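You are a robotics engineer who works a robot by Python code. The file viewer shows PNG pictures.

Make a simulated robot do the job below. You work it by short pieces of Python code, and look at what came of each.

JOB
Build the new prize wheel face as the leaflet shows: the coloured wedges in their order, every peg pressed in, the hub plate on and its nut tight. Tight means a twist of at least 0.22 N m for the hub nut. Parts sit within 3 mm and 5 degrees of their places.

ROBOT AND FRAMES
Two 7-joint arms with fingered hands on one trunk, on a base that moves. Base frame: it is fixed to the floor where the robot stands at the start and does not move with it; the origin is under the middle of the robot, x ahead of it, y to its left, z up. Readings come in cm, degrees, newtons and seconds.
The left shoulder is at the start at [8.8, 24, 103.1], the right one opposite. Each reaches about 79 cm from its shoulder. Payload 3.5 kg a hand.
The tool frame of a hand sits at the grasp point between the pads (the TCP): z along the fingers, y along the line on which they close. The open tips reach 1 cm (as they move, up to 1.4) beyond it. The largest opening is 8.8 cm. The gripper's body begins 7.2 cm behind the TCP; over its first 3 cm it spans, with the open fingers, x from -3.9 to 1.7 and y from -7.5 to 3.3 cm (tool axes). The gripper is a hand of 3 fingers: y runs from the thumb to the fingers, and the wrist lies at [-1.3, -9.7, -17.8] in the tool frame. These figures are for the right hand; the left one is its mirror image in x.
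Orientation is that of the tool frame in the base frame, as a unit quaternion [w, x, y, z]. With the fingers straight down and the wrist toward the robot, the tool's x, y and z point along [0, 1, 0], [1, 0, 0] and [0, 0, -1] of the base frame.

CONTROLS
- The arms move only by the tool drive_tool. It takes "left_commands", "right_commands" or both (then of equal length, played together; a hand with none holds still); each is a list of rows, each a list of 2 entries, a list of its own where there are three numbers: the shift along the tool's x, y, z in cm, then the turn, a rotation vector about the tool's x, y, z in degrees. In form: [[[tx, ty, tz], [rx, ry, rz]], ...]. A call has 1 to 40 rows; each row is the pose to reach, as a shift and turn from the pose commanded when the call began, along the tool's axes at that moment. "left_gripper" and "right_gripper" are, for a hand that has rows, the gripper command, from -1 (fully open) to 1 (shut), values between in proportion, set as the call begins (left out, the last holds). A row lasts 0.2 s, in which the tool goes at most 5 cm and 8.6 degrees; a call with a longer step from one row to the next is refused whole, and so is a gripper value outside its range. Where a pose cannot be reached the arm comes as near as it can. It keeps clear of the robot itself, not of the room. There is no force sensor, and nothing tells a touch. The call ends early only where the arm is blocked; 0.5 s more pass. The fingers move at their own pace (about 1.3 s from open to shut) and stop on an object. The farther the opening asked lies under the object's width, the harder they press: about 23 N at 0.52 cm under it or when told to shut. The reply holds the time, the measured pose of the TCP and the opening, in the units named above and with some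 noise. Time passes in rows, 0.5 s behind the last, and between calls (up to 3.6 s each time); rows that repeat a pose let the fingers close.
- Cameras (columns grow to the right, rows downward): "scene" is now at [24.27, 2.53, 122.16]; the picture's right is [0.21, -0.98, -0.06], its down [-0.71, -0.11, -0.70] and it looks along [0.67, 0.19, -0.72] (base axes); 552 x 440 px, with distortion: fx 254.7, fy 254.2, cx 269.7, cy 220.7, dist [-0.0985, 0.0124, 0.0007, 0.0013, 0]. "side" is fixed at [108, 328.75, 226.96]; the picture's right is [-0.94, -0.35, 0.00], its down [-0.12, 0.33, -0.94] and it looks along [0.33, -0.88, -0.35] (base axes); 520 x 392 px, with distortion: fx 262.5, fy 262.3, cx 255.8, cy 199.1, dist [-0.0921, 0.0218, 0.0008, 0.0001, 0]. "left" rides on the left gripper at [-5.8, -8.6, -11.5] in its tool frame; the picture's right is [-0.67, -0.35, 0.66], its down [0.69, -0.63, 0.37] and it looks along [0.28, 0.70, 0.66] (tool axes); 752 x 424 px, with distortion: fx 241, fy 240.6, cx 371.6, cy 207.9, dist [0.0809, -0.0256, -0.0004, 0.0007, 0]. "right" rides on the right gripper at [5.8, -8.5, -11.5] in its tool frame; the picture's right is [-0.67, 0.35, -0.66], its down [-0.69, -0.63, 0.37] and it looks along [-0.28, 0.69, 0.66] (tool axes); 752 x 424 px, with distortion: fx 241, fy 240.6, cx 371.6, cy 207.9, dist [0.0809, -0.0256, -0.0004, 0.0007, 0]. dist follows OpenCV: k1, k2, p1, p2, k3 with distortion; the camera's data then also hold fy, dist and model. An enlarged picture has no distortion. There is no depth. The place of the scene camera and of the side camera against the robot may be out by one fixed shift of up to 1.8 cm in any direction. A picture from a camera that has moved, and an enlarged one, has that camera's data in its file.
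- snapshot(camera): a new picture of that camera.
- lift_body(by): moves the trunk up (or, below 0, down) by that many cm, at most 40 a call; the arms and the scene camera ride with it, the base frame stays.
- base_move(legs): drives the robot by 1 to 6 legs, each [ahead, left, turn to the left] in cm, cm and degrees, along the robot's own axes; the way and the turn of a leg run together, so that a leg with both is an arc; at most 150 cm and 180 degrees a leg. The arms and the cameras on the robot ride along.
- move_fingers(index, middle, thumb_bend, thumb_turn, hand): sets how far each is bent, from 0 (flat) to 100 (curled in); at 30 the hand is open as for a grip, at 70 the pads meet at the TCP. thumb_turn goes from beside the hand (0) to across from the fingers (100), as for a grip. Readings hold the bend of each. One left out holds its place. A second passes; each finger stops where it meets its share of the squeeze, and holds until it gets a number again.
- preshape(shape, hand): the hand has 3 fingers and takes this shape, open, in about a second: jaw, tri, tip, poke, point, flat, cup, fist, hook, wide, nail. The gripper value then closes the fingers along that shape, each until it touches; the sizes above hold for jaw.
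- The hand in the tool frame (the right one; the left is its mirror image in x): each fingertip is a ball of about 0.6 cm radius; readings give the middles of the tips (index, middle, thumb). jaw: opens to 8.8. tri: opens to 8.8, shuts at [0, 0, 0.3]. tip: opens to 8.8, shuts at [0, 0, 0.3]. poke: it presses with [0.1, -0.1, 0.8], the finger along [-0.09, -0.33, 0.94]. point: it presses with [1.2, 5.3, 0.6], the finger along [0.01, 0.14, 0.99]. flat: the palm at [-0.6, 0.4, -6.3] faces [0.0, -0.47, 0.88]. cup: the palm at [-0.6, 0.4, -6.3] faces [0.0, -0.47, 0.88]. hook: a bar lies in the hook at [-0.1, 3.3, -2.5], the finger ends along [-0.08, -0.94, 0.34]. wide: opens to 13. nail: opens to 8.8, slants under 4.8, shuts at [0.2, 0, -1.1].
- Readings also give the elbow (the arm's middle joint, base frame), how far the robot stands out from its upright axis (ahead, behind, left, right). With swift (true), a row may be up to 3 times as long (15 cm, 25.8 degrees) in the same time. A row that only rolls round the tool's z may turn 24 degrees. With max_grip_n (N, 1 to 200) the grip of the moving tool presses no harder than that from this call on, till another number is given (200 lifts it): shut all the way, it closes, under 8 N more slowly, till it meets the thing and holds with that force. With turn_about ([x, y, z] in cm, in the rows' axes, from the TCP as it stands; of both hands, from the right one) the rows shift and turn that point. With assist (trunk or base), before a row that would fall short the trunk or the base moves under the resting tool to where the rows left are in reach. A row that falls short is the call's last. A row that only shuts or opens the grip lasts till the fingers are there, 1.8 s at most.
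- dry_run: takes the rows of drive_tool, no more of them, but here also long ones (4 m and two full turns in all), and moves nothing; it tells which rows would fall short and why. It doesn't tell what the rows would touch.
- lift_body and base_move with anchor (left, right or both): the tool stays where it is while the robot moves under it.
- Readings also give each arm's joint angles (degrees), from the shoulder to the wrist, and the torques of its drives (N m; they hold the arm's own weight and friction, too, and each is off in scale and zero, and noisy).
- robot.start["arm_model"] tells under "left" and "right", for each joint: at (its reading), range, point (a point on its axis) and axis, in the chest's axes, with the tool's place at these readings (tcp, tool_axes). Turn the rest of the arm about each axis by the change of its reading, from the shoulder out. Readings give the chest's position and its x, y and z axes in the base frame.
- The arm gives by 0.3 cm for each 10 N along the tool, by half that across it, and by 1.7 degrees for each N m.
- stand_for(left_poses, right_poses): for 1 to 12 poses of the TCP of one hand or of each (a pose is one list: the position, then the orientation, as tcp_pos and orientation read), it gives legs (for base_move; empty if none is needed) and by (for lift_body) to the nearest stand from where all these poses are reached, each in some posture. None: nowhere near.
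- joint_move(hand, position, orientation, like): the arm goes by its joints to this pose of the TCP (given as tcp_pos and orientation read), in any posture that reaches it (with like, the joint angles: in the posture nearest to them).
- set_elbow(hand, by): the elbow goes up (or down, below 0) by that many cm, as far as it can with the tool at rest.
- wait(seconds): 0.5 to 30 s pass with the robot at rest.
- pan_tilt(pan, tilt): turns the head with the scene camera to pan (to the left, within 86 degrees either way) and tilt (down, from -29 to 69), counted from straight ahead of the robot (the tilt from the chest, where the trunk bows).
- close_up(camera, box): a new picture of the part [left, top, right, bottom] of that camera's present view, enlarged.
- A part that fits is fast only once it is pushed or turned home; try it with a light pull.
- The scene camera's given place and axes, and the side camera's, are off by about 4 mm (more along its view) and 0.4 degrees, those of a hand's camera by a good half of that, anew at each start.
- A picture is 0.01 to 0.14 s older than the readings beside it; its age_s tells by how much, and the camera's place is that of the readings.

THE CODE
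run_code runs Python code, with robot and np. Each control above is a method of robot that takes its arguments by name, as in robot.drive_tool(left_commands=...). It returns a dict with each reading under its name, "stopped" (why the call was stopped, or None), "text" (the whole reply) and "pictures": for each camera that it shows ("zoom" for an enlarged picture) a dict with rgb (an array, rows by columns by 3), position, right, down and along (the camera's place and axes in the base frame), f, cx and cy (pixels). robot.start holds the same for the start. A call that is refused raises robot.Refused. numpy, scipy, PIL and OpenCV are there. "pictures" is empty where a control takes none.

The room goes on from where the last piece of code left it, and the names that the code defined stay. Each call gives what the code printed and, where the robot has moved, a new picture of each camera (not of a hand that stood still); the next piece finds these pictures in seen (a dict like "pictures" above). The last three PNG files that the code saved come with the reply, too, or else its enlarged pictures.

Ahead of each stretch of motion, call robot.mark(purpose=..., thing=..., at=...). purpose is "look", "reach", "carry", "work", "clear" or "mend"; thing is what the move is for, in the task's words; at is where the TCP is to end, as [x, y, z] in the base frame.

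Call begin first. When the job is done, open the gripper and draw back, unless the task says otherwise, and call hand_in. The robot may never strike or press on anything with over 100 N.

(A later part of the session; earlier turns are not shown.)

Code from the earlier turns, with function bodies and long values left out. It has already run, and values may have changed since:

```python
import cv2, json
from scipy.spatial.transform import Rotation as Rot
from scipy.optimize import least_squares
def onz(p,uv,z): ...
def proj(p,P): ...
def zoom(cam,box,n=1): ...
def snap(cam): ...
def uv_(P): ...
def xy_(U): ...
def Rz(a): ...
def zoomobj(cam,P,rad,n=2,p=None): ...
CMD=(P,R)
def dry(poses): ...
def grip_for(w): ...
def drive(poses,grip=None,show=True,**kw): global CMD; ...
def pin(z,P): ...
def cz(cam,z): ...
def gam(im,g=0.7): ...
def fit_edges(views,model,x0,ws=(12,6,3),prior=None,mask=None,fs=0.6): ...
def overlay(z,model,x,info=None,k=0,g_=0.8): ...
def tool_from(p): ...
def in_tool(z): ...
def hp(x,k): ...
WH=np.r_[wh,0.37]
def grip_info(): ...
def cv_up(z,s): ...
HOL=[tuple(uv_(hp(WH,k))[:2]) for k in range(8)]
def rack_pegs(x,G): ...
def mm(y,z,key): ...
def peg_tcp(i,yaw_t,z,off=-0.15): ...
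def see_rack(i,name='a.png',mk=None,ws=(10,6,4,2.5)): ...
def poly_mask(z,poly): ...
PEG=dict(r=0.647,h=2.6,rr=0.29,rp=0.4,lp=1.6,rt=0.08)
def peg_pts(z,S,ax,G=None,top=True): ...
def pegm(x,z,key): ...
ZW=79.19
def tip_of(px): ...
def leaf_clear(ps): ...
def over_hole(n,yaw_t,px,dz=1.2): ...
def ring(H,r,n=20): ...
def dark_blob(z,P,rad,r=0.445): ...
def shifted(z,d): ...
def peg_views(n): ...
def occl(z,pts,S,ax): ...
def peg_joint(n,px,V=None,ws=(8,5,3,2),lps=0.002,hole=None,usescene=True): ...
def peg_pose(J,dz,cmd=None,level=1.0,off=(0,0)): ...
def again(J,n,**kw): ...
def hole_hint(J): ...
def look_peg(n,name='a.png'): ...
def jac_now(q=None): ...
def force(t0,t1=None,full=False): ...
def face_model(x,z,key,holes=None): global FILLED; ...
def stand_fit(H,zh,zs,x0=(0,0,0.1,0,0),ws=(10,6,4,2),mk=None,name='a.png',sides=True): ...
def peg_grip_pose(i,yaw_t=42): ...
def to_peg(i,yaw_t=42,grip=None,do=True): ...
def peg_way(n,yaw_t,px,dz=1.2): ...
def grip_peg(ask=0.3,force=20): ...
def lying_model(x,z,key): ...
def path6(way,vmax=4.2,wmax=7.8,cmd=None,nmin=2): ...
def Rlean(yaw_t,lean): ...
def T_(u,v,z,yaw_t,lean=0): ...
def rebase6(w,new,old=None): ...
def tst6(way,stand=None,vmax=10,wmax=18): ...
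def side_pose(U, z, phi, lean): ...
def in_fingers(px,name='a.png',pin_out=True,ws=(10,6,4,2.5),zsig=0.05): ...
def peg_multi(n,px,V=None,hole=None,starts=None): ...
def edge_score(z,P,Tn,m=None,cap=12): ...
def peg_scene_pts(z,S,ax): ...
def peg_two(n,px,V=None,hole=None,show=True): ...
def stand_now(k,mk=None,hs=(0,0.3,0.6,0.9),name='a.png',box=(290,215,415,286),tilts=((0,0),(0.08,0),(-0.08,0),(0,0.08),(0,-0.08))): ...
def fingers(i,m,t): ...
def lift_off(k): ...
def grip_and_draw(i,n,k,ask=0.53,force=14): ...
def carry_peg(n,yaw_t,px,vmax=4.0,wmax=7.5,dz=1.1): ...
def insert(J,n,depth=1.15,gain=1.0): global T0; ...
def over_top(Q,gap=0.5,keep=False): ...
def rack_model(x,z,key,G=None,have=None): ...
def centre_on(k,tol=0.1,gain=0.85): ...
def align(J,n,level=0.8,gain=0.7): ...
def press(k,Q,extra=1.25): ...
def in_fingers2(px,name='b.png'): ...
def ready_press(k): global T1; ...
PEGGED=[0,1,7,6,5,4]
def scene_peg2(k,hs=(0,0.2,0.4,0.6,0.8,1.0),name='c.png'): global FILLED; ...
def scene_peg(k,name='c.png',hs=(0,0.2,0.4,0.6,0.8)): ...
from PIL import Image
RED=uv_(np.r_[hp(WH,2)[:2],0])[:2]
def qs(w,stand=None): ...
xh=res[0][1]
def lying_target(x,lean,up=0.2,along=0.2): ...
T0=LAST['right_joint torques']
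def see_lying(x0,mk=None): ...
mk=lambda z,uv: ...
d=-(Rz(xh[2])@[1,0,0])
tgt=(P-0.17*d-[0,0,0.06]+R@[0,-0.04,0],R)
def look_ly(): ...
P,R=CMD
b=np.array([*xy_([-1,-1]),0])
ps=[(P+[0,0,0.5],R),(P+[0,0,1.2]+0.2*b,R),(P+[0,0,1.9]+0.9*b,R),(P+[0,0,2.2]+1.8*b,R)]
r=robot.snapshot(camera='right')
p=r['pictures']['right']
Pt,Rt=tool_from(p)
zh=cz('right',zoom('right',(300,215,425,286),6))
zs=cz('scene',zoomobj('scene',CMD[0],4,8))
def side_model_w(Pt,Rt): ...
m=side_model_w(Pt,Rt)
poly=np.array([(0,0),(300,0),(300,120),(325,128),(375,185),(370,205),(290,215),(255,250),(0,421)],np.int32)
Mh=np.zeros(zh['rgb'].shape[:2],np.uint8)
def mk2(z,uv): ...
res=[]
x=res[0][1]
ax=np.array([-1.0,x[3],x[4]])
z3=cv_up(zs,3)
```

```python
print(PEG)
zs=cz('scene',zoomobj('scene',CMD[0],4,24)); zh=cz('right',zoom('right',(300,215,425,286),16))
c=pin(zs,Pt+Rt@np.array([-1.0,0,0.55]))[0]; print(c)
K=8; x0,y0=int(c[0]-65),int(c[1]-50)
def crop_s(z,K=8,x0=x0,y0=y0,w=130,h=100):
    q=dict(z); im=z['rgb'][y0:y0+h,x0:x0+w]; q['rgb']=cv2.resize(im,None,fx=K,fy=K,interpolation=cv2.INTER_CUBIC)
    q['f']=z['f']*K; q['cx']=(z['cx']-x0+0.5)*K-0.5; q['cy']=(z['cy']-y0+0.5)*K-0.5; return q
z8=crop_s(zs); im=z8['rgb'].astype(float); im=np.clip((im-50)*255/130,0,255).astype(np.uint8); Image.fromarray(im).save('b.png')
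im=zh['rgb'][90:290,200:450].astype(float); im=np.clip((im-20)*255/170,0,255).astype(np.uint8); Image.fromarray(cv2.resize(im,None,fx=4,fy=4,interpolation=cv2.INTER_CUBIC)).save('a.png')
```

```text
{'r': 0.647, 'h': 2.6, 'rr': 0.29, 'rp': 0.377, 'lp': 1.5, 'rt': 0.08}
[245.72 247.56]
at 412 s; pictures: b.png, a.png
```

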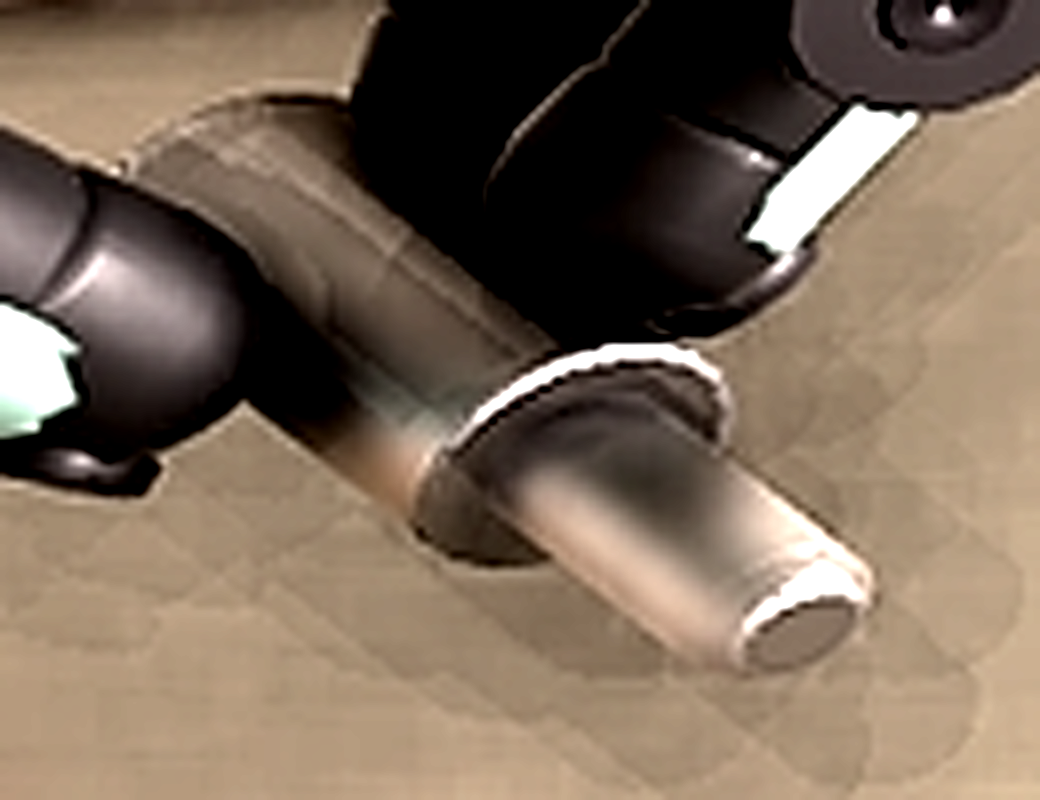

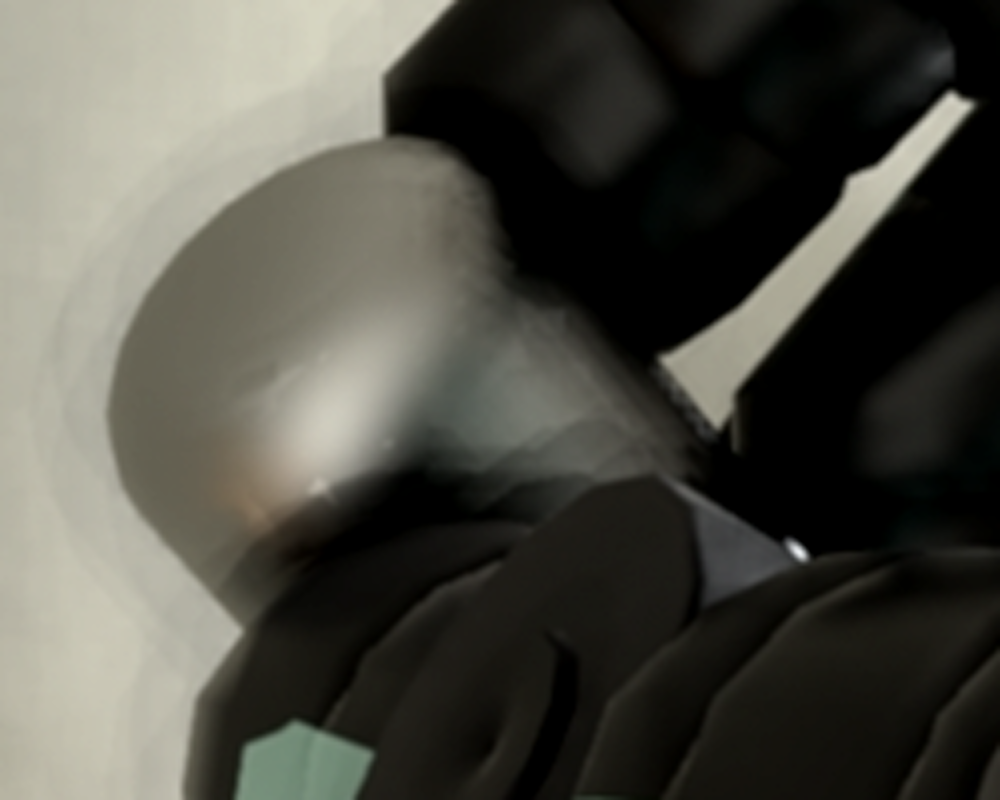

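```python
from scipy.spatial import ConvexHull
def solid(S,ax,prof,n=72):
    ax=ax/np.linalg.norm(ax); e1=np.cross(ax,[0.1,0.3,1]); e1/=np.linalg.norm(e1); e2=np.cross(ax,e1); a=np.linspace(0,2*np.pi,n,endpoint=False)
    C=np.cos(a)[:,None]*e1+np.sin(a)[:,None]*e2
    return np.vstack([S+ax*s+r*C for s,r in prof])
aa=np.linspace(0,np.pi/2,8)
HEADP=[(-2.6+0.29-0.29*np.sin(a),0.647-0.29+0.29*np.cos(a)) for a in aa]+[(-0.03,0.647),(0,0.62)]
PINP=[(0,0.377)]+[(1.5-0.08+0.08*np.sin(a),0.377-0.08+0.08*np.cos(a)) for a in aa]
def hull_d(z,P,uv):
    h=ConvexHull(pin(z,P)); return (np.array(uv,float)@h.equations[:,:2].T+h.equations[:,2]).max(1)
sh=[(128,170),(165,135),(215,107),(280,94),(340,102),(247,398),(330,455),(410,520),(430,545),(490,566),(545,560),(728,410),(722,385)]
sp=[(545,555),(620,612),(690,660),(725,448),(800,510),(860,560),(873,590),(760,673)]
hh=(np.array([(400,136),(320,148),(240,192),(165,268),(122,345),(109,410),(125,480),(180,555),(240,625),(662,360),(690,395),(718,430)])+0.5)/4-0.5+[200,90]
zt=in_tool(zh)
def f(y,full=False):
    S=y[:3]; ax=np.array([-1,y[3],y[4]]); ax/=np.linalg.norm(ax); z=shifted(z8,y[5:8]); Sw,aw=Pt+Rt@S,Rt@ax
    r=[hull_d(z,solid(Sw,aw,HEADP),sh)/4,hull_d(z,solid(Sw,aw,PINP),sp)/4,(pin(z,Sw+1.5*aw)[0]-[803,635])/3,hull_d(zt,solid(S,ax,HEADP),hh)/0.5,
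       y[5:8]/0.15,[((S-ax/ax[0]*S[0])[1]-0.0)/0.05,(y[3]-0.03)/0.05]]
    return r if full else np.concatenate(r)
s=least_squares(f,np.r_[-1.39,0.01,0.66,0.02,0.27,0,0,0],loss='soft_l1',diff_step=None,x_scale=0.1); y=s.x
print(y.round(3),np.sqrt(np.diag(np.linalg.inv(s.jac.T@s.jac))).round(3)); print([np.round(a,1) for a in f(y,True)])
SP=y[:5].copy(); ax=np.array([-1,y[3],y[4]]); ax/=np.linalg.norm(ax); print('pin end',y[:3]+1.5*ax,'top',y[:3]-2.6*ax,'slant',np.degrees(np.arctan(y[4])))
im=np.clip((z8['rgb'].astype(float)-50)*255/130,0,255).astype(np.uint8); z=shifted(z8,y[5:8])
for pr in (HEADP,PINP):
    u=pin(z,solid(Pt+Rt@y[:3],Rt@ax,pr)); h=ConvexHull(u); cv2.polylines(im,[np.round(u[h.vertices]).astype(np.int32)],True,(0,255,255),1,cv2.LINE_AA)
Image.fromarray(im).save('b.png')
```

```text
[-1.39  0.09  0.69  0.05  0.27 -0.01 -0.12  0.12] [0.02 0.04 0.04 0.01 0.01 0.1  0.1  0.13]
[array([-1.2, -0.4,  0.4, -0.4, -2.1, -0. , -1.8, -1.5,  0.3, -0.5, -1.2, -3. , -2.9]), array([ 1.3,  0.8, -0.6,  1.1,  0.5, -0.1, -1.5, -2.8]), array([-2.6, -2.8]), array([-1.1,  1. ,  0.9, -0.2, -0.5,  0. , -0.9,  0. ,  0.4, -0.3, -0.1,  0.1]), array([-0. , -0.8,  0.8]), array([0.5, 0.3])]
pin end [-2.84  0.16  1.08] top [ 1.11 -0.03  0.01] slant 15.099538195043108
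at 412 s; pictures: b.png
```

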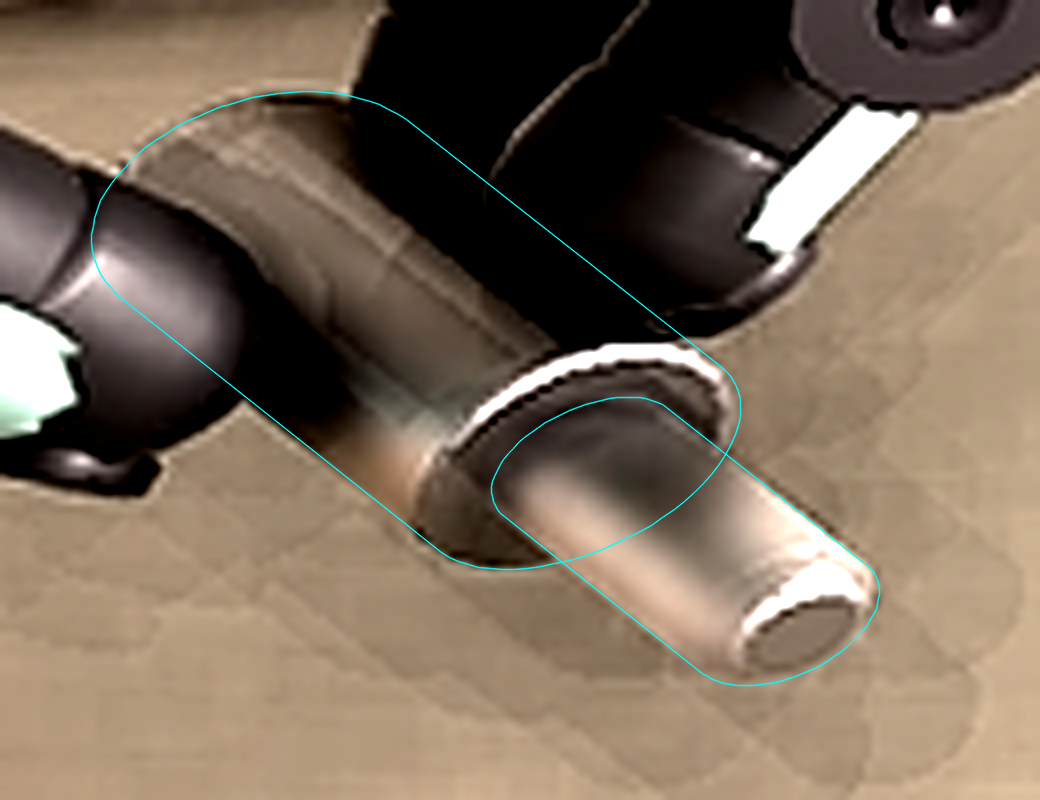

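```python
AXT=np.array([-1,SP[3],SP[4]+0.01]); AXT/=np.linalg.norm(AXT); ET=SP[:3]+1.5*AXT
def side_for(Hw,dz,phi,extra=0.0,ET_=None,AX_=None):
    E=ET if ET_ is None else ET_; A=AXT if AX_ is None else AX_
    R=side_pose([0,0],0,phi,15)[1]; a=R@A; w=np.cross(a,[0,0,-1.0]); R=Rot.from_rotvec(w/np.linalg.norm(w)*np.arcsin(np.linalg.norm(w))).as_matrix()@R
    R=R@Rot.from_euler('y',-extra,degrees=True).as_matrix() if extra else R
    return np.array(Hw)+[0,0,dz]-R@E,R
HR=np.array([*hp(WH,2)[:2],ZW]); PHI=-38
Pf,Rf=side_for(HR,0.9,PHI); print(uv_(Pf),Rf[:,2],Rf@AXT)
p=snap('right'); im=p['rgb'].copy(); pt=in_tool(p)
fw=np.array([*xy_([np.cos(np.radians(PHI)),np.sin(np.radians(PHI))]),0]); lf=np.cross([0,0,1],fw)
for b,l,h in [(0,0,0),(2,0,0.3),(3,0,0.3),(4,0,0.5),(5,0,0.5),(3,1.5,0.3),(2,2,0.3),(3,-2,0.3),(0,-3,0.3)]:
    P=Pf-b*fw+l*lf+[0,0,h]; t=Rf.T@(HR-P); u=proj(pt,t); u=np.ravel(u); print((b,l,h),t.round(1),u.round()); cv2.circle(im,(int(u[0]),int(u[1])),3,(255,0,0),-1)
Image.fromarray(cv2.resize(im[150:400,280:560],None,fx=3,fy=3)).save('a.png')
```

```text
[ 87.51 -22.91  83.12] [ 0.91 -0.32 -0.27] [-0.  0. -1.]
(0, 0, 0) [-3.7  0.2  1.3] [383. 288.]
(2, 0, 0.3) [-3.5  0.2  3.3] [362. 290.]
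(3, 0, 0.3) [-3.2  0.2  4.3] [352. 290.]
(4, 0, 0.5) [-3.1  0.2  5.3] [344. 291.]
(5, 0, 0.5) [-2.8  0.2  6.3] [335. 291.]
(3, 1.5, 0.3) [-3.1  1.7  4.3] [359. 273.]
(2, 2, 0.3) [-3.4  2.2  3.3] [371. 268.]
(3, -2, 0.3) [-3.3 -1.8  4.3] [342. 315.]
(0, -3, 0.3) [-4.1 -2.8  1.4] [371. 334.]
at 412 s; pictures: a.png
```

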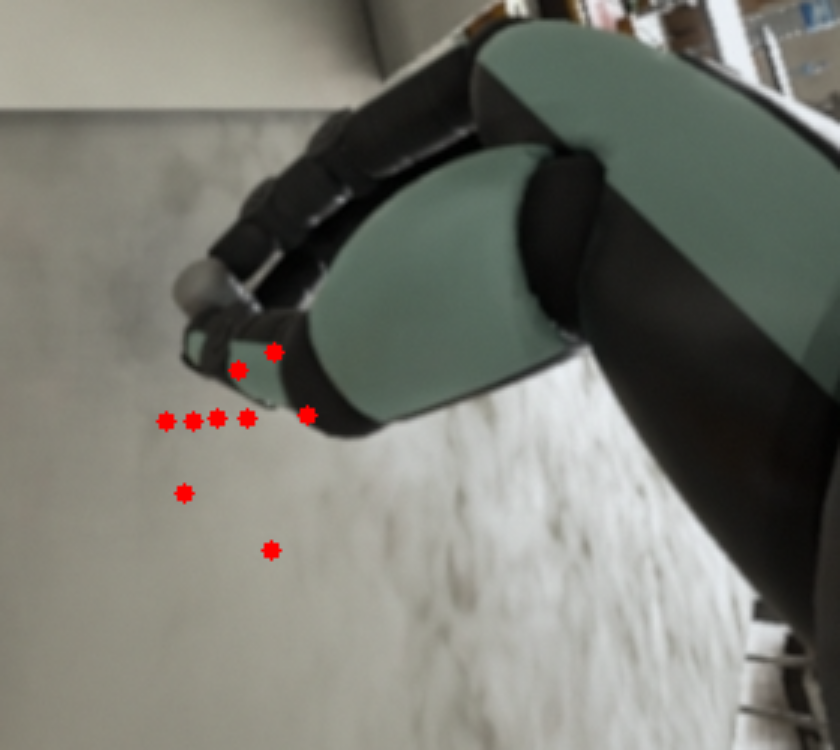

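```python
HS=[([0,0,0.2],1.6),([-2.5,0.1,1.0],0.5),([-1.2,2.6,-1.5],1.0),([0.6,2.6,-1.5],1.0),([-1.5,3.2,-4],1.2),([0,-2.5,-1],1.0),([0,-4.3,-4],1.8),([-1.1,0.5,-8.5],2.9),([-1.1,-4.5,-8.5],3.0),([-1.3,-5.5,-12.5],4.6),([-1.3,-7.5,-15],4.7),([-1.3,-9.7,-17.8],5.0),([5.8,-8.5,-11.5],3.3)]
HUB=np.array([89.6,-9.2]); WC=uv_(np.r_[WH[:2],0])[:2]
def cyl_d(Q,c,r,z): return np.hypot(np.maximum(np.linalg.norm(Q[:,:2]-c,axis=1)-r,0),np.maximum(Q[:,2]-z,0))
def leaf_d(Q):
    # foot, board (from u=103 at the table to u=88.8 at z=102.8), fins at v=4 and 32.5
    dv=np.maximum(np.maximum(-2.1-Q[:,1],Q[:,1]-39.9),0)
    a=np.array([103,76.4]); b=np.array([88.8,102.8]); q=Q[:,[0,2]]; t=np.clip((q-a)@(b-a)/((b-a)@(b-a)),0,1); db=np.hypot(np.linalg.norm(q-a-t[:,None]*(b-a),axis=1),dv)
    df=np.linalg.norm(np.c_[np.maximum(84.5-Q[:,0],0),dv,np.maximum(Q[:,2]-76.8,0)],axis=1)
    a=np.array([85,76.4]); b=np.array([92,97.0]); n=np.array([-20.6,7])/np.hypot(20.6,7); dn=np.maximum((q-a)@n,0)
    fin=np.min([np.hypot(dn,Q[:,1]-v) for v in (4,32.5)],axis=0)
    return np.minimum(np.minimum(db,df),fin)
def room(ps,HS_=None,skip=()):
    out={}
    for t,rad in (HS_ or HS):
        Q=np.array([uv_(P+R@np.array(t,float)) for P,R in ps])
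        D=dict(table=Q[:,2]-76.4,leaf=leaf_d(Q),hub=np.minimum(cyl_d(Q,HUB,4.4,77.3),cyl_d(Q,HUB,1.6,79.1)),wheel=cyl_d(Q,WC,17.4,79.3),knobs=cyl_d(Q,WC,7.5,80.4),stud=cyl_d(Q,WC,0.4,82.2),
               pegs=np.min([cyl_d(Q,np.array(HOL[k]),0.65,81.8) for k in PEGGED],axis=0))
        for k,v in D.items():
            if k not in skip and v.min()-rad<out.get(k,(99,))[0]: out[k]=(round(float(v.min()-rad),1),t,int(v.argmin()))
    return out
Ps=(Pf-2.5*fw+[0,0,0.2],Rf)
way=[T_(76.5,10,81,-68,-3),T_(77.5,-6,83,-98,-42),(Pf-7*fw+[0,0,0.8]+lf*0.3,side_for(HR,0.9,PHI+3,8)[1]),Ps]
ps=path6(way,vmax=3.6,wmax=7.0); print(len(ps),room(ps)); print(room([side_for(HR,-0.9,PHI)]))
print(dry(ps+[(Pf,Rf),side_for(HR,-1.0,PHI)]))
```

```text
19 {'table': (1.5, [0, 0, 0.2], 0), 'leaf': (4.4, [0.6, 2.6, -1.5], 0), 'hub': (5.6, [-1.1, -4.5, -8.5], 18), 'wheel': (0.8, [-2.5, 0.1, 1.0], 18), 'knobs': (7.0, [0, 0, 0.2], 18), 'stud': (13.7, [0, 0, 0.2], 18), 'pegs': (6.0, [-1.2, 2.6, -1.5], 18)}
{'table': (1.7, [-2.5, 0.1, 1.0], 0), 'leaf': (5.1, [-1.3, -9.7, -17.8], 0), 'hub': (3.1, [-1.3, -5.5, -12.5], 0), 'wheel': (-0.5, [-2.5, 0.1, 1.0], 0), 'knobs': (4.5, [0, 0, 0.2], 0), 'stud': (11.6, [0, 0, 0.2], 0), 'pegs': (5.2, [-1.5, 3.2, -4], 0)}
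every row is in reach
at 412 s; pictures: scene, side
```

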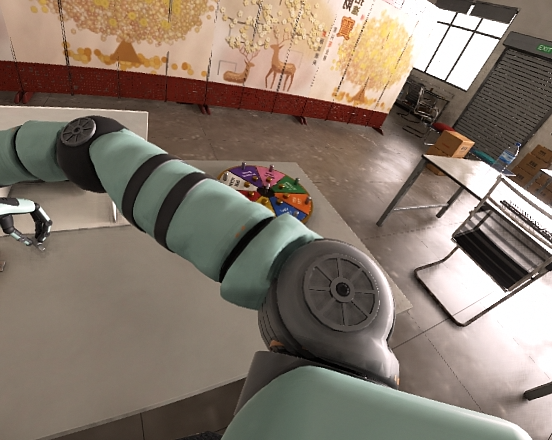

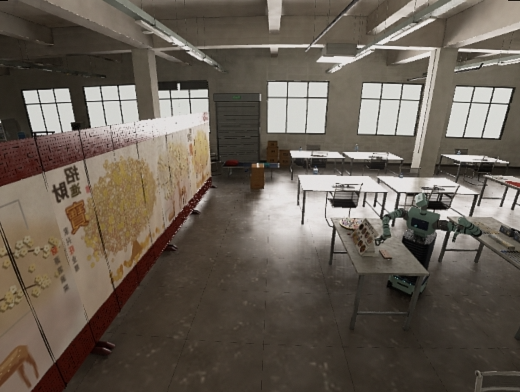

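```python
robot.mark(purpose='carry',thing='peg',at=[float(v) for v in Pf])
r=drive(ps); grip_info()
zh=cz('right',zoom('right',(300,235,425,306),8)); Image.fromarray(gam(zh['rgb'],0.7)).save('a.png')
zs=cz('scene',zoomobj('scene',HR+[0,0,2],10,4)); Image.fromarray(gam(cv_up(zs,2)['rgb'],0.8)).save('b.png')
```

```text
TEXT: ["right joints allow a turn about the tool's z of: [110.0, -20.0]"]
meas-cmd [ 0.02 -0.04 -0.16] [-0.28  0.22 -0.02]
t 416.9 tcp [87.98  6.07 83.16] uv [ 85.55 -21.41] yaw(base) -110.0 w 0.56 base [16.59 -4.53 45.  ] elbow [ 70. -20. 110.] chest z 104.18 
 q [105.0, 84.3, -134.4, 102.6, -165.0, 138.2, 12.1] tq [10.08, 1.21, 3.62, -1.29, -0.05, 0.17, 0.1] 
 tips [[0.57, 0.86, 0.26], [-1.02, 0.96, 0.31], [0.0, -0.88, 0.19]] [69.0, 67.0, 68.0, 100.0]
z 83.16 cmd 83.32 w 0.56 [[0.57, 0.86, 0.26], [-1.02, 0.96, 0.31], [0.0, -0.88, 0.19]] [69.0, 67.0, 68.0, 100.0]
at 417 s; pictures: scene, right, side, a.png, b.png
```

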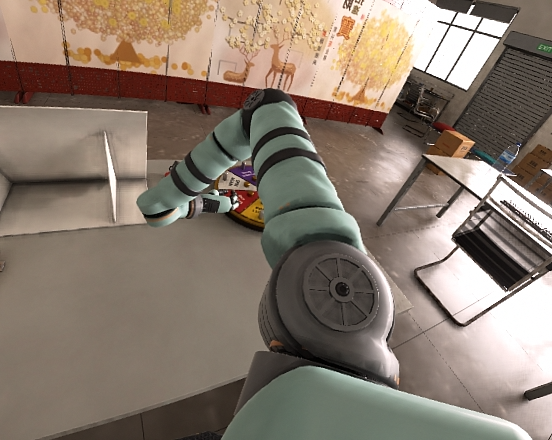

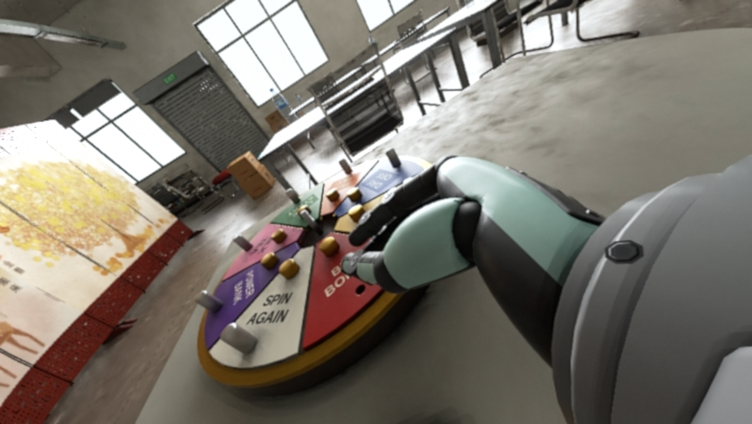

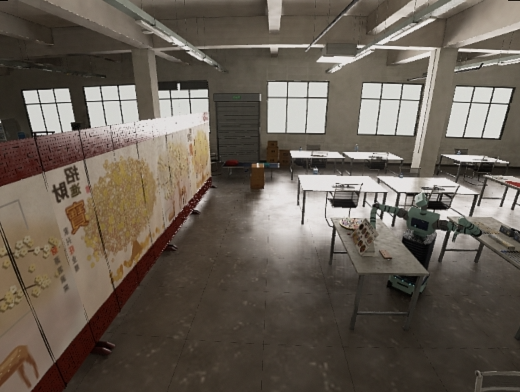

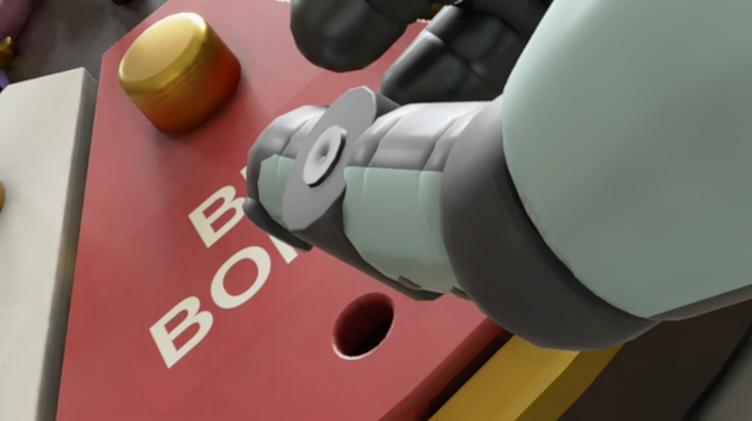

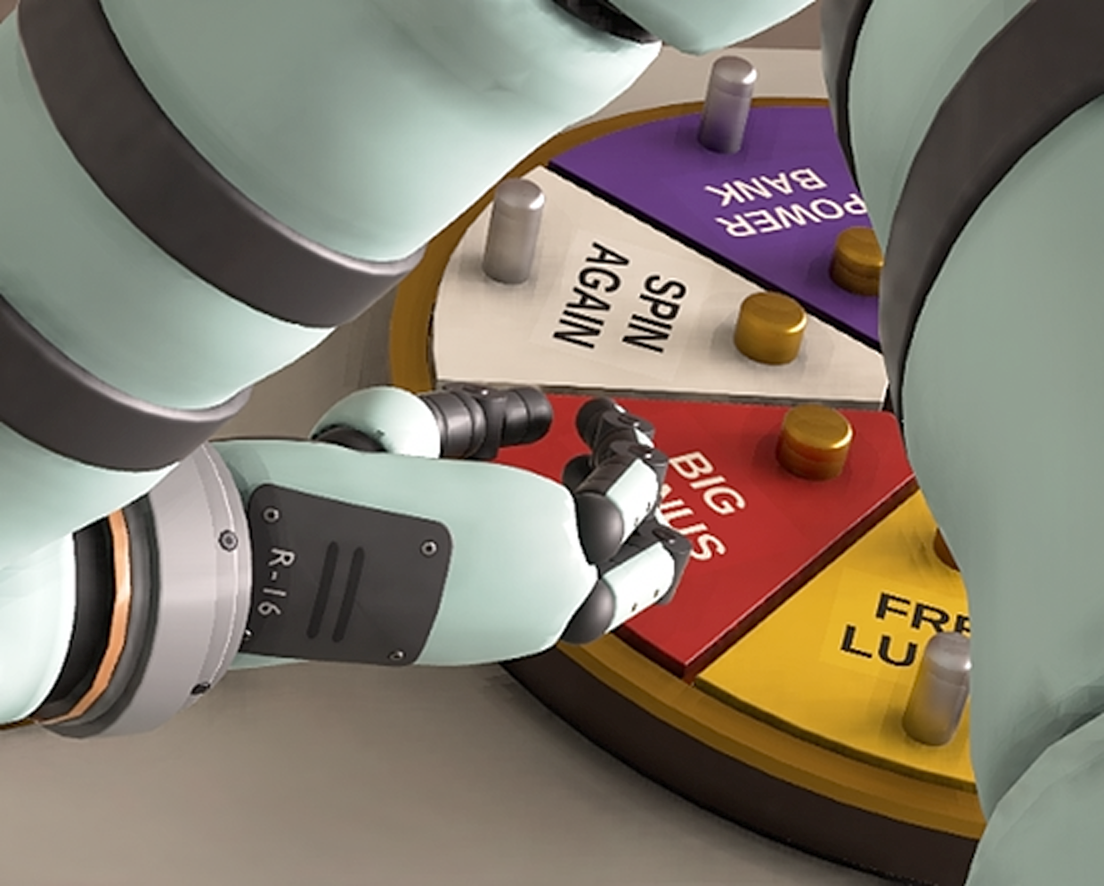

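```python
z=zoom('scene',(0,150,184,297),4); Image.fromarray(gam(cv_up(z,2)['rgb'],0.8)).save('a.png')
z=zoom('scene',(0,220,276,440),4); Image.fromarray(gam(cv_up(z,2)['rgb'],0.8)).save('b.png')
z=zoom('side',(325,200,445,290),8); Image.fromarray(gam(cv_up(z,2)['rgb'],0.7)).save('c.png')
```

```text
at 417 s; pictures: a.png, b.png, c.png
```

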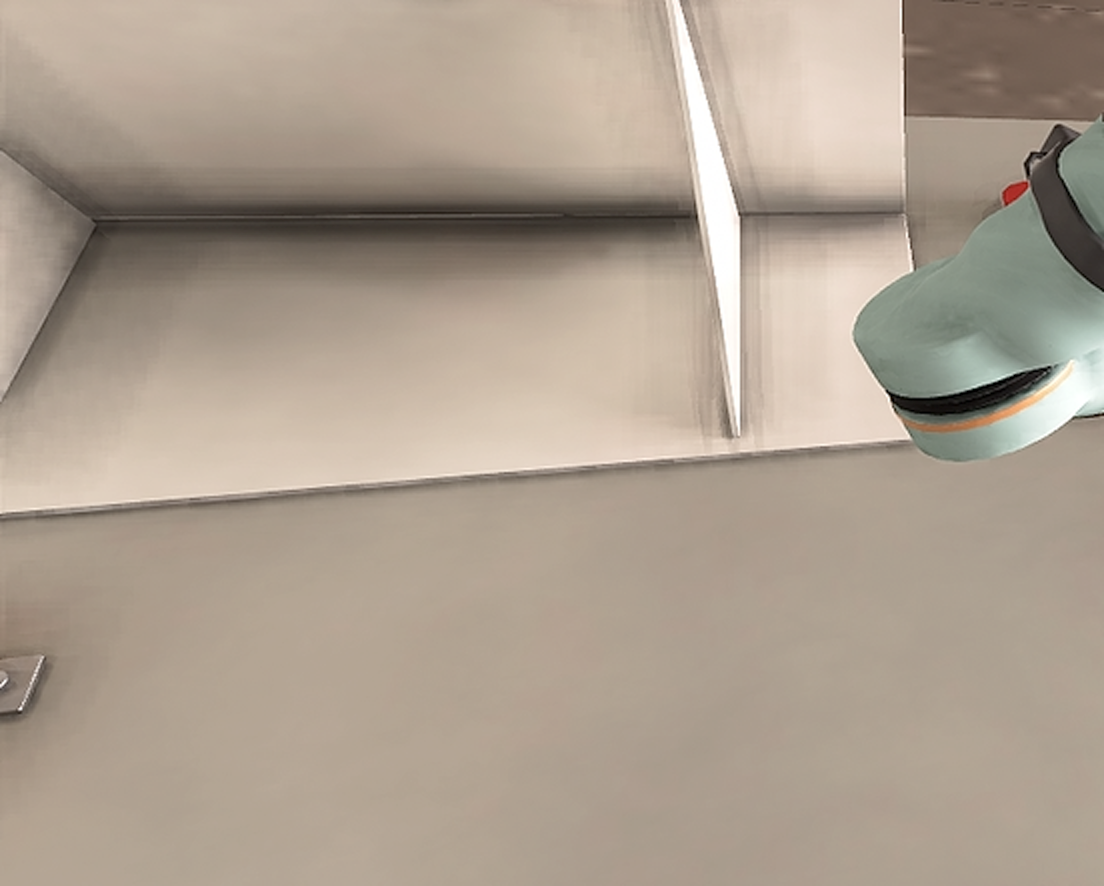

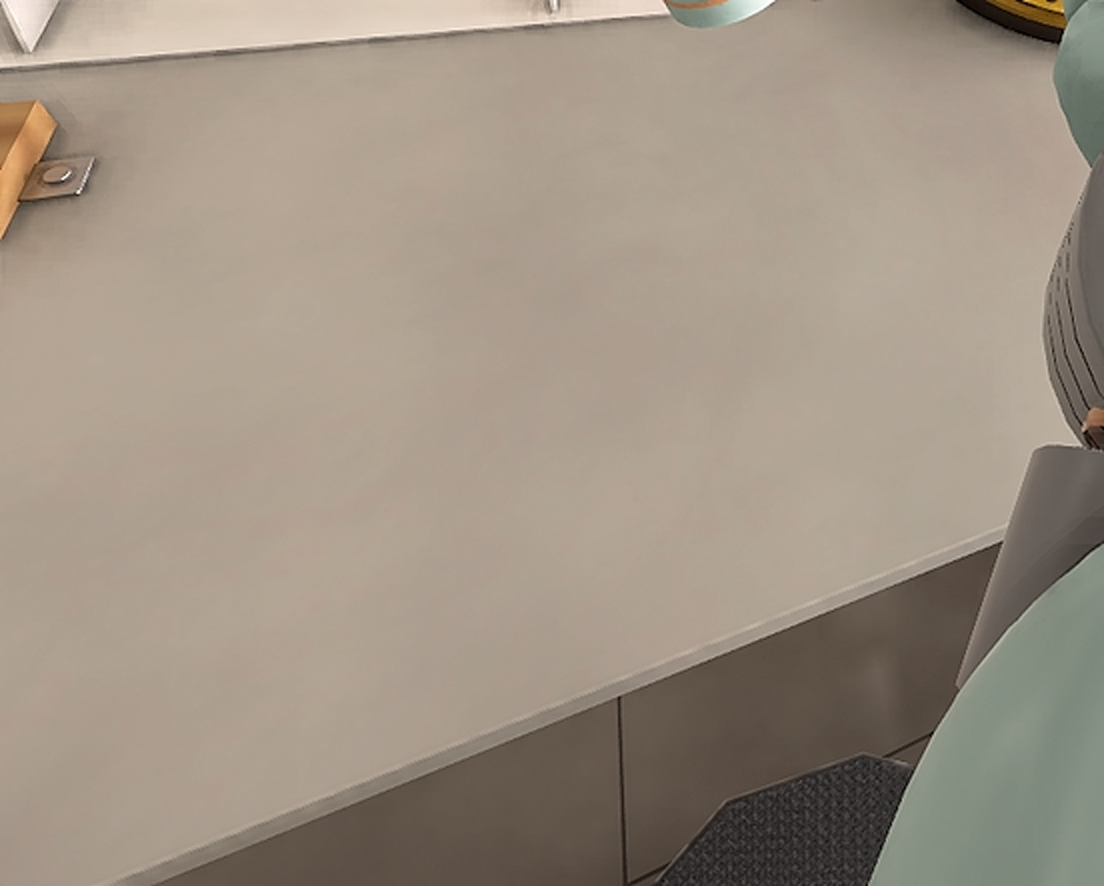

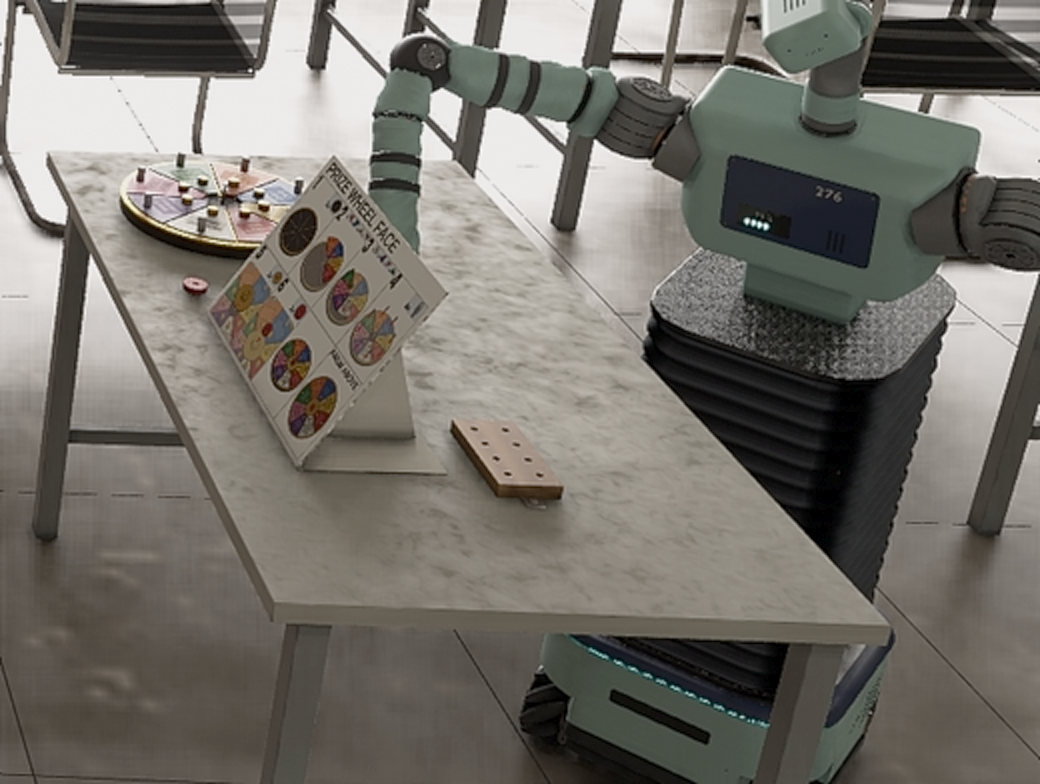

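```python
z=zoom('scene',(150,180,242,253),8); Image.fromarray(gam(cv_up(z,2)['rgb'],0.8)).save('a.png')
z=zoom('right',(0,0,752,424),4); Image.fromarray(gam(cv_up(z,2)['rgb'],0.55)).save('b.png')
z=zoom('side',(300,220,500,370),8); Image.fromarray(gam(cv_up(z,2)['rgb'],0.7)).save('c.png')
```

```text
at 417 s; pictures: a.png, b.png, c.png
```

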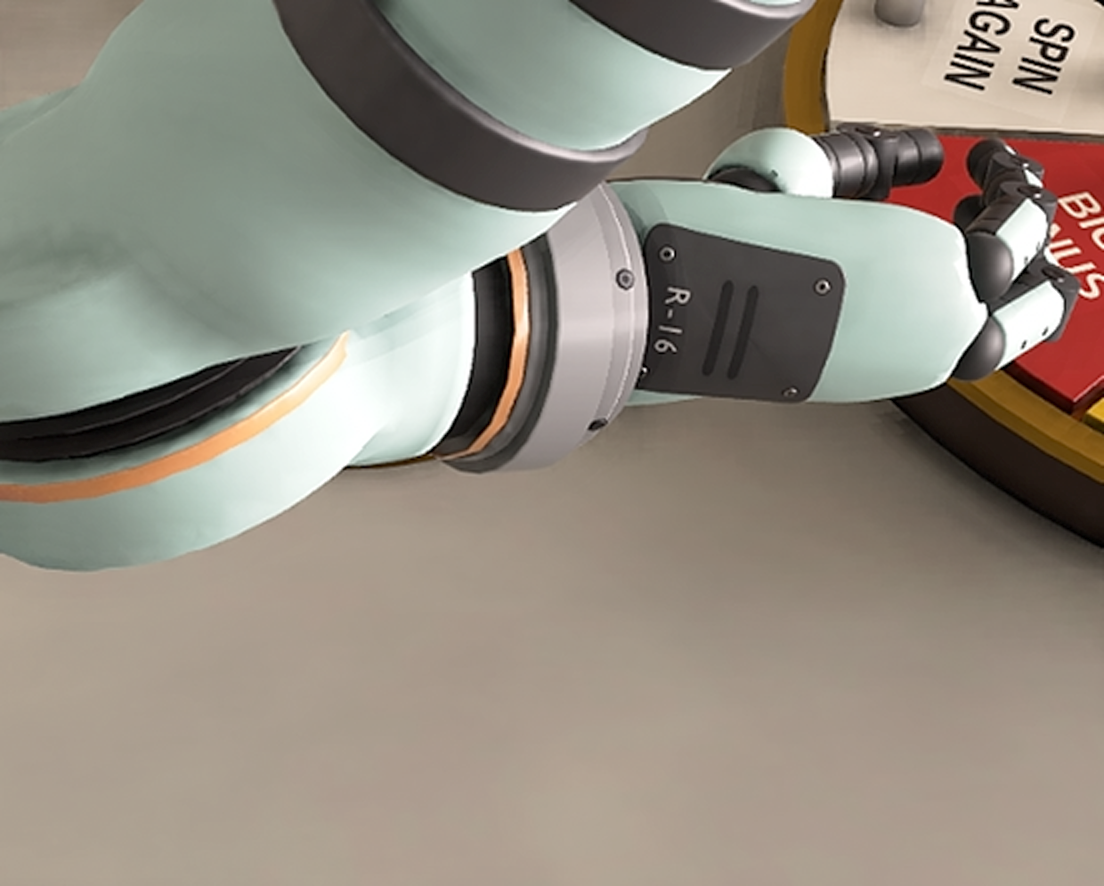

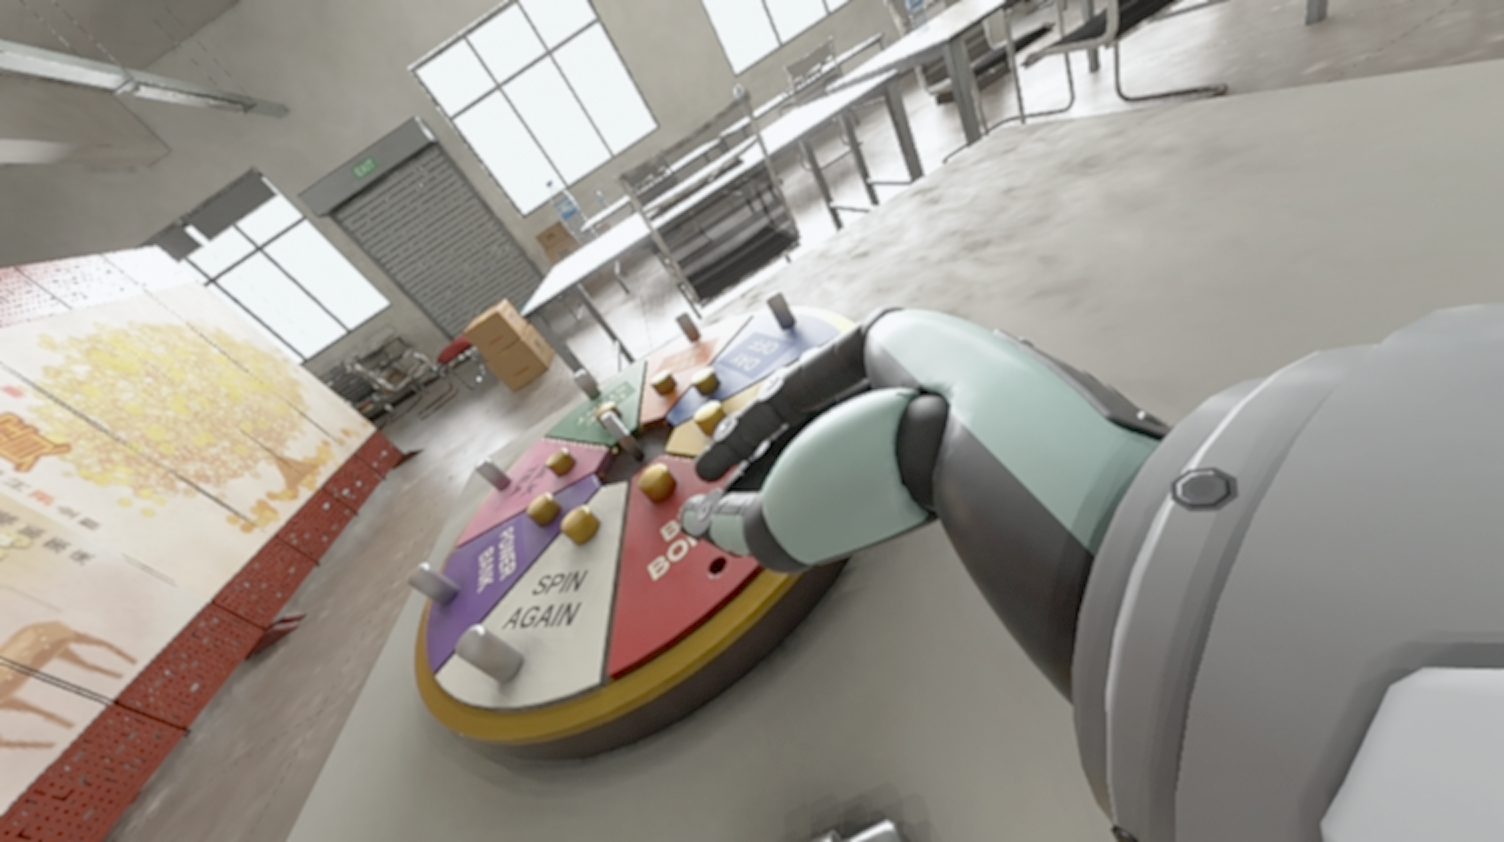

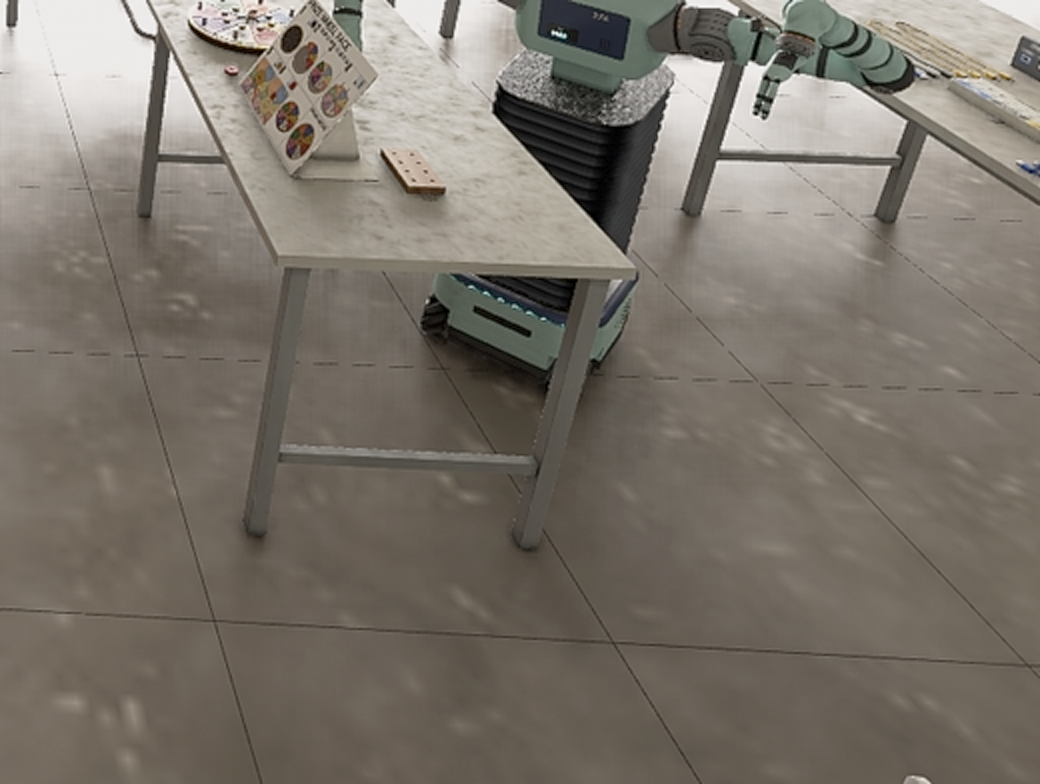

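```python
z=cz('right',zoom('right',(370,353,495,424),8)); Image.fromarray(gam(z['rgb'],0.6)).save('a.png')
p=cz('right',snap('right'))
for px in [(412,420),(430,417),(446,414)]: print(uv_(onz(p,np.array(px,float),77.3)))
print(uv_(p['position']))
```

```text
[ 87.25 -15.28  77.3 ]
[ 86.33 -15.    77.3 ]
[ 85.54 -14.78  77.3 ]
[82.91 -9.1  92.2 ]
at 417 s; pictures: a.png
```

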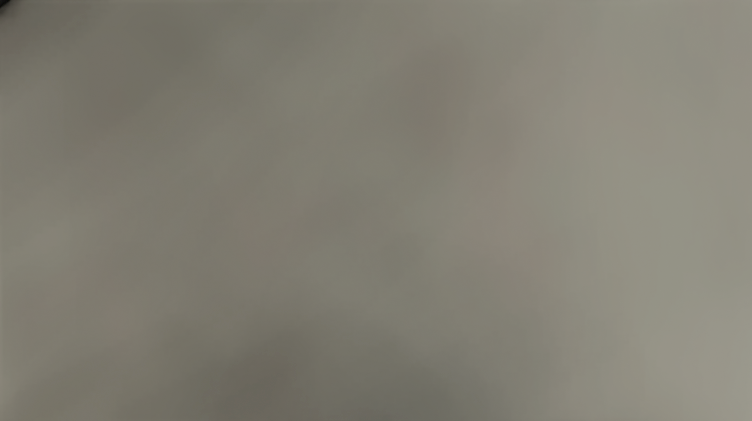

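```python
z=cz('right',zoom('right',(0,0,752,424),12)); print(z['f'],z['cx'],z['cy'],z['rgb'].shape)
Image.fromarray(cv2.resize(gam(z['rgb'],0.6)[380:,380:490],None,fx=9,fy=9,interpolation=cv2.INTER_CUBIC)).save('a.png')
for px in [(410,420),(430,417),(446,414)]: print(uv_(onz(z,np.array(px,float),77.2)))
```

```text
234.7 369.4 203.7 (421, 752, 3)
[ 87.43 -14.58  77.2 ]
[ 86.39 -14.26  77.2 ]
[ 85.58 -14.04  77.2 ]
at 417 s; pictures: a.png
```

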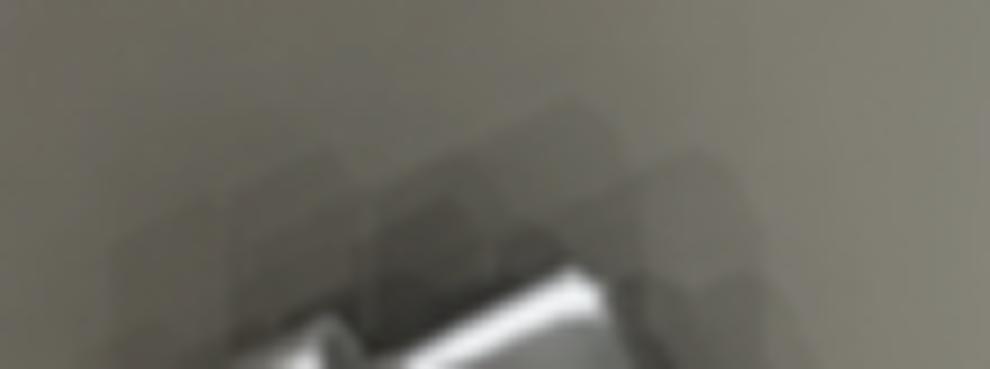

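```python
way=[T_(82,-17,85,-112,-58),T_(80,-14,86,-80,-30),T_(82,-14,85,-40,-8),T_(85,-14,82.5,-12,0)]
ps=path6(way); print(len(ps),room(ps)); print(dry(ps+[T_(87,-13.7,77.2,-10,0),T_(76,-14,77.3,-10,0)]))
for U in [(76,-14),(74,-10),(78,-12),(72,-16)]:
    print(U,[ (yw,tst6(way+[T_(*U,80,-10,0),T_(*U,80,yw,0),T_(*U,76.3,yw,5),T_(*U,79,yw,5),side_pose(RED,83.5,-38,12),side_pose(RED,81.5,-38,12)],vmax=14,wmax=22)[:8]) for yw in (-60,-80,-100,-120)])
Image.fromarray(p['rgb'][:50,:50]).save('r.png')
```

```text
20 {'table': (4.1, [-2.5, 0.1, 1.0], 0), 'leaf': (8.6, [5.8, -8.5, -11.5], 11), 'hub': (3.9, [0, 0, 0.2], 19), 'wheel': (1.2, [-2.5, 0.1, 1.0], 0), 'knobs': (8.2, [0, 0, 0.2], 0), 'stud': (14.8, [0, 0, 0.2], 0), 'pegs': (6.5, [-1.2, 2.6, -1.5], 0)}
right hand would fall short: row 5, 6, 7, 8, 9, 10, 11, 12, 13, 14, 15, 16, 17, 18, 19, 20, 21, 22 (row 5: joint 3, 5 at its end (1 is at the shoulder); short by 0.4 cm and 4.0 degrees; another posture of the arm reaches the last pose; with assist the robot looks for a place from which the rows are in reach)
(76, -14) [(-60, 'F2/16 jo'), (-80, 'F2/17 jo'), (-100, 'F2/17 jo'), (-120, 'F2/18 jo')]
(74, -10) [(-60, 'F2/16 jo'), (-80, 'F2/17 jo'), (-100, 'F2/17 jo'), (-120, 'F2/18 jo')]
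(78, -12) [(-60, 'F2/16 jo'), (-80, 'F2/16 jo'), (-100, 'F2/17 jo'), (-120, 'F2/18 jo')]
(72, -16) [(-60, 'F2/16 jo'), (-80, 'F2/17 jo'), (-100, 'F2/18 jo'), (-120, 'F2/18 jo')]
at 417 s; pictures: scene, side, r.png
```

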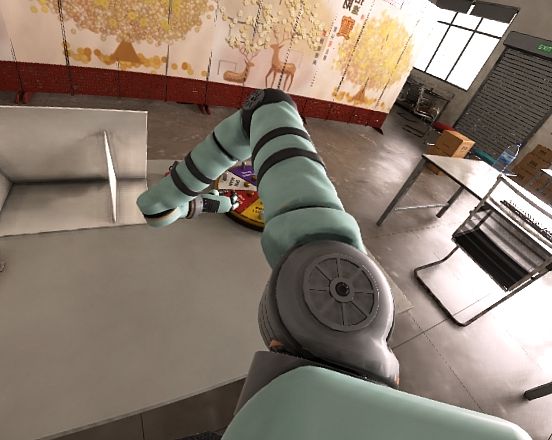

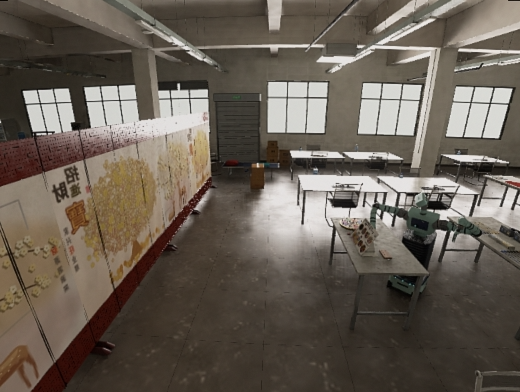

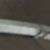

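```python
end=[T_(85.5,-14,82.5,-12,0)]
c={}
c['a']=[T_(85.5,-19.5,85.5,-115,-55),T_(85.5,-17,86,-80,-25),T_(85.5,-15,85,-40,-6)]
c['b']=[T_(85.5,-19.5,85.5,-105,-62),T_(85.5,-17,86,-65,-38),T_(85.5,-15,85,-32,-14)]
c['c']=[T_(85.5,-19.5,85.5,-125,-50),T_(85.5,-17,86,-100,-15),T_(85.5,-15,85,-50,0)]
c['d']=[T_(84,-15,85,-115,-58),T_(83,-9,86,-80,-25),T_(84,-11,85,-40,-6)]
c['e']=[T_(86.5,-21,86,-115,-55),T_(87.5,-20,87,-80,-25),T_(87,-17,85.5,-40,-6)]
for k,w in c.items():
    ps=path6(w+end); d=dry(ps+[T_(87,-13.7,77.2,-10,0),T_(76,-14,77.3,-10,0)]); print(k,len(ps),d[:30],d[d.find('(row'):][:70],{a:b[0] for a,b in room(ps).items()})
Image.fromarray(p['rgb'][:50,:50]).save('r.png')
```

```text
a 20 right hand would fall short: r (row 8: joint 3, 5 at its end (1 is at the shoulder); short by 0.3 cm  {'table': 4.2, 'leaf': 4.9, 'hub': 3.8, 'wheel': 1.3, 'knobs': 7.5, 'stud': 14.0, 'pegs': 6.3}
b 19 right hand would fall short: r (row 3: joint 3, 5 at its end (1 is at the shoulder); short by 0.8 cm  {'table': 4.2, 'leaf': 8.7, 'hub': 3.8, 'wheel': 1.3, 'knobs': 7.5, 'stud': 14.0, 'pegs': 6.2}
c 22 every row is in reach h {'table': 4.2, 'leaf': 1.9, 'hub': 3.8, 'wheel': 1.3, 'knobs': 7.5, 'stud': 14.0, 'pegs': 6.4}
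d 20 every row is in reach h {'table': 4.1, 'leaf': 4.6, 'hub': 3.8, 'wheel': 1.2, 'knobs': 8.5, 'stud': 15.1, 'pegs': 7.2}
e 20 right hand would fall short: r (row 5: joint 3, 5 at its end (1 is at the shoulder); short by 0.3 cm  {'table': 4.3, 'leaf': 5.5, 'hub': 3.8, 'wheel': 1.4, 'knobs': 7.2, 'stud': 13.7, 'pegs': 6.2}
at 417 s; pictures: scene, side, r.png
```

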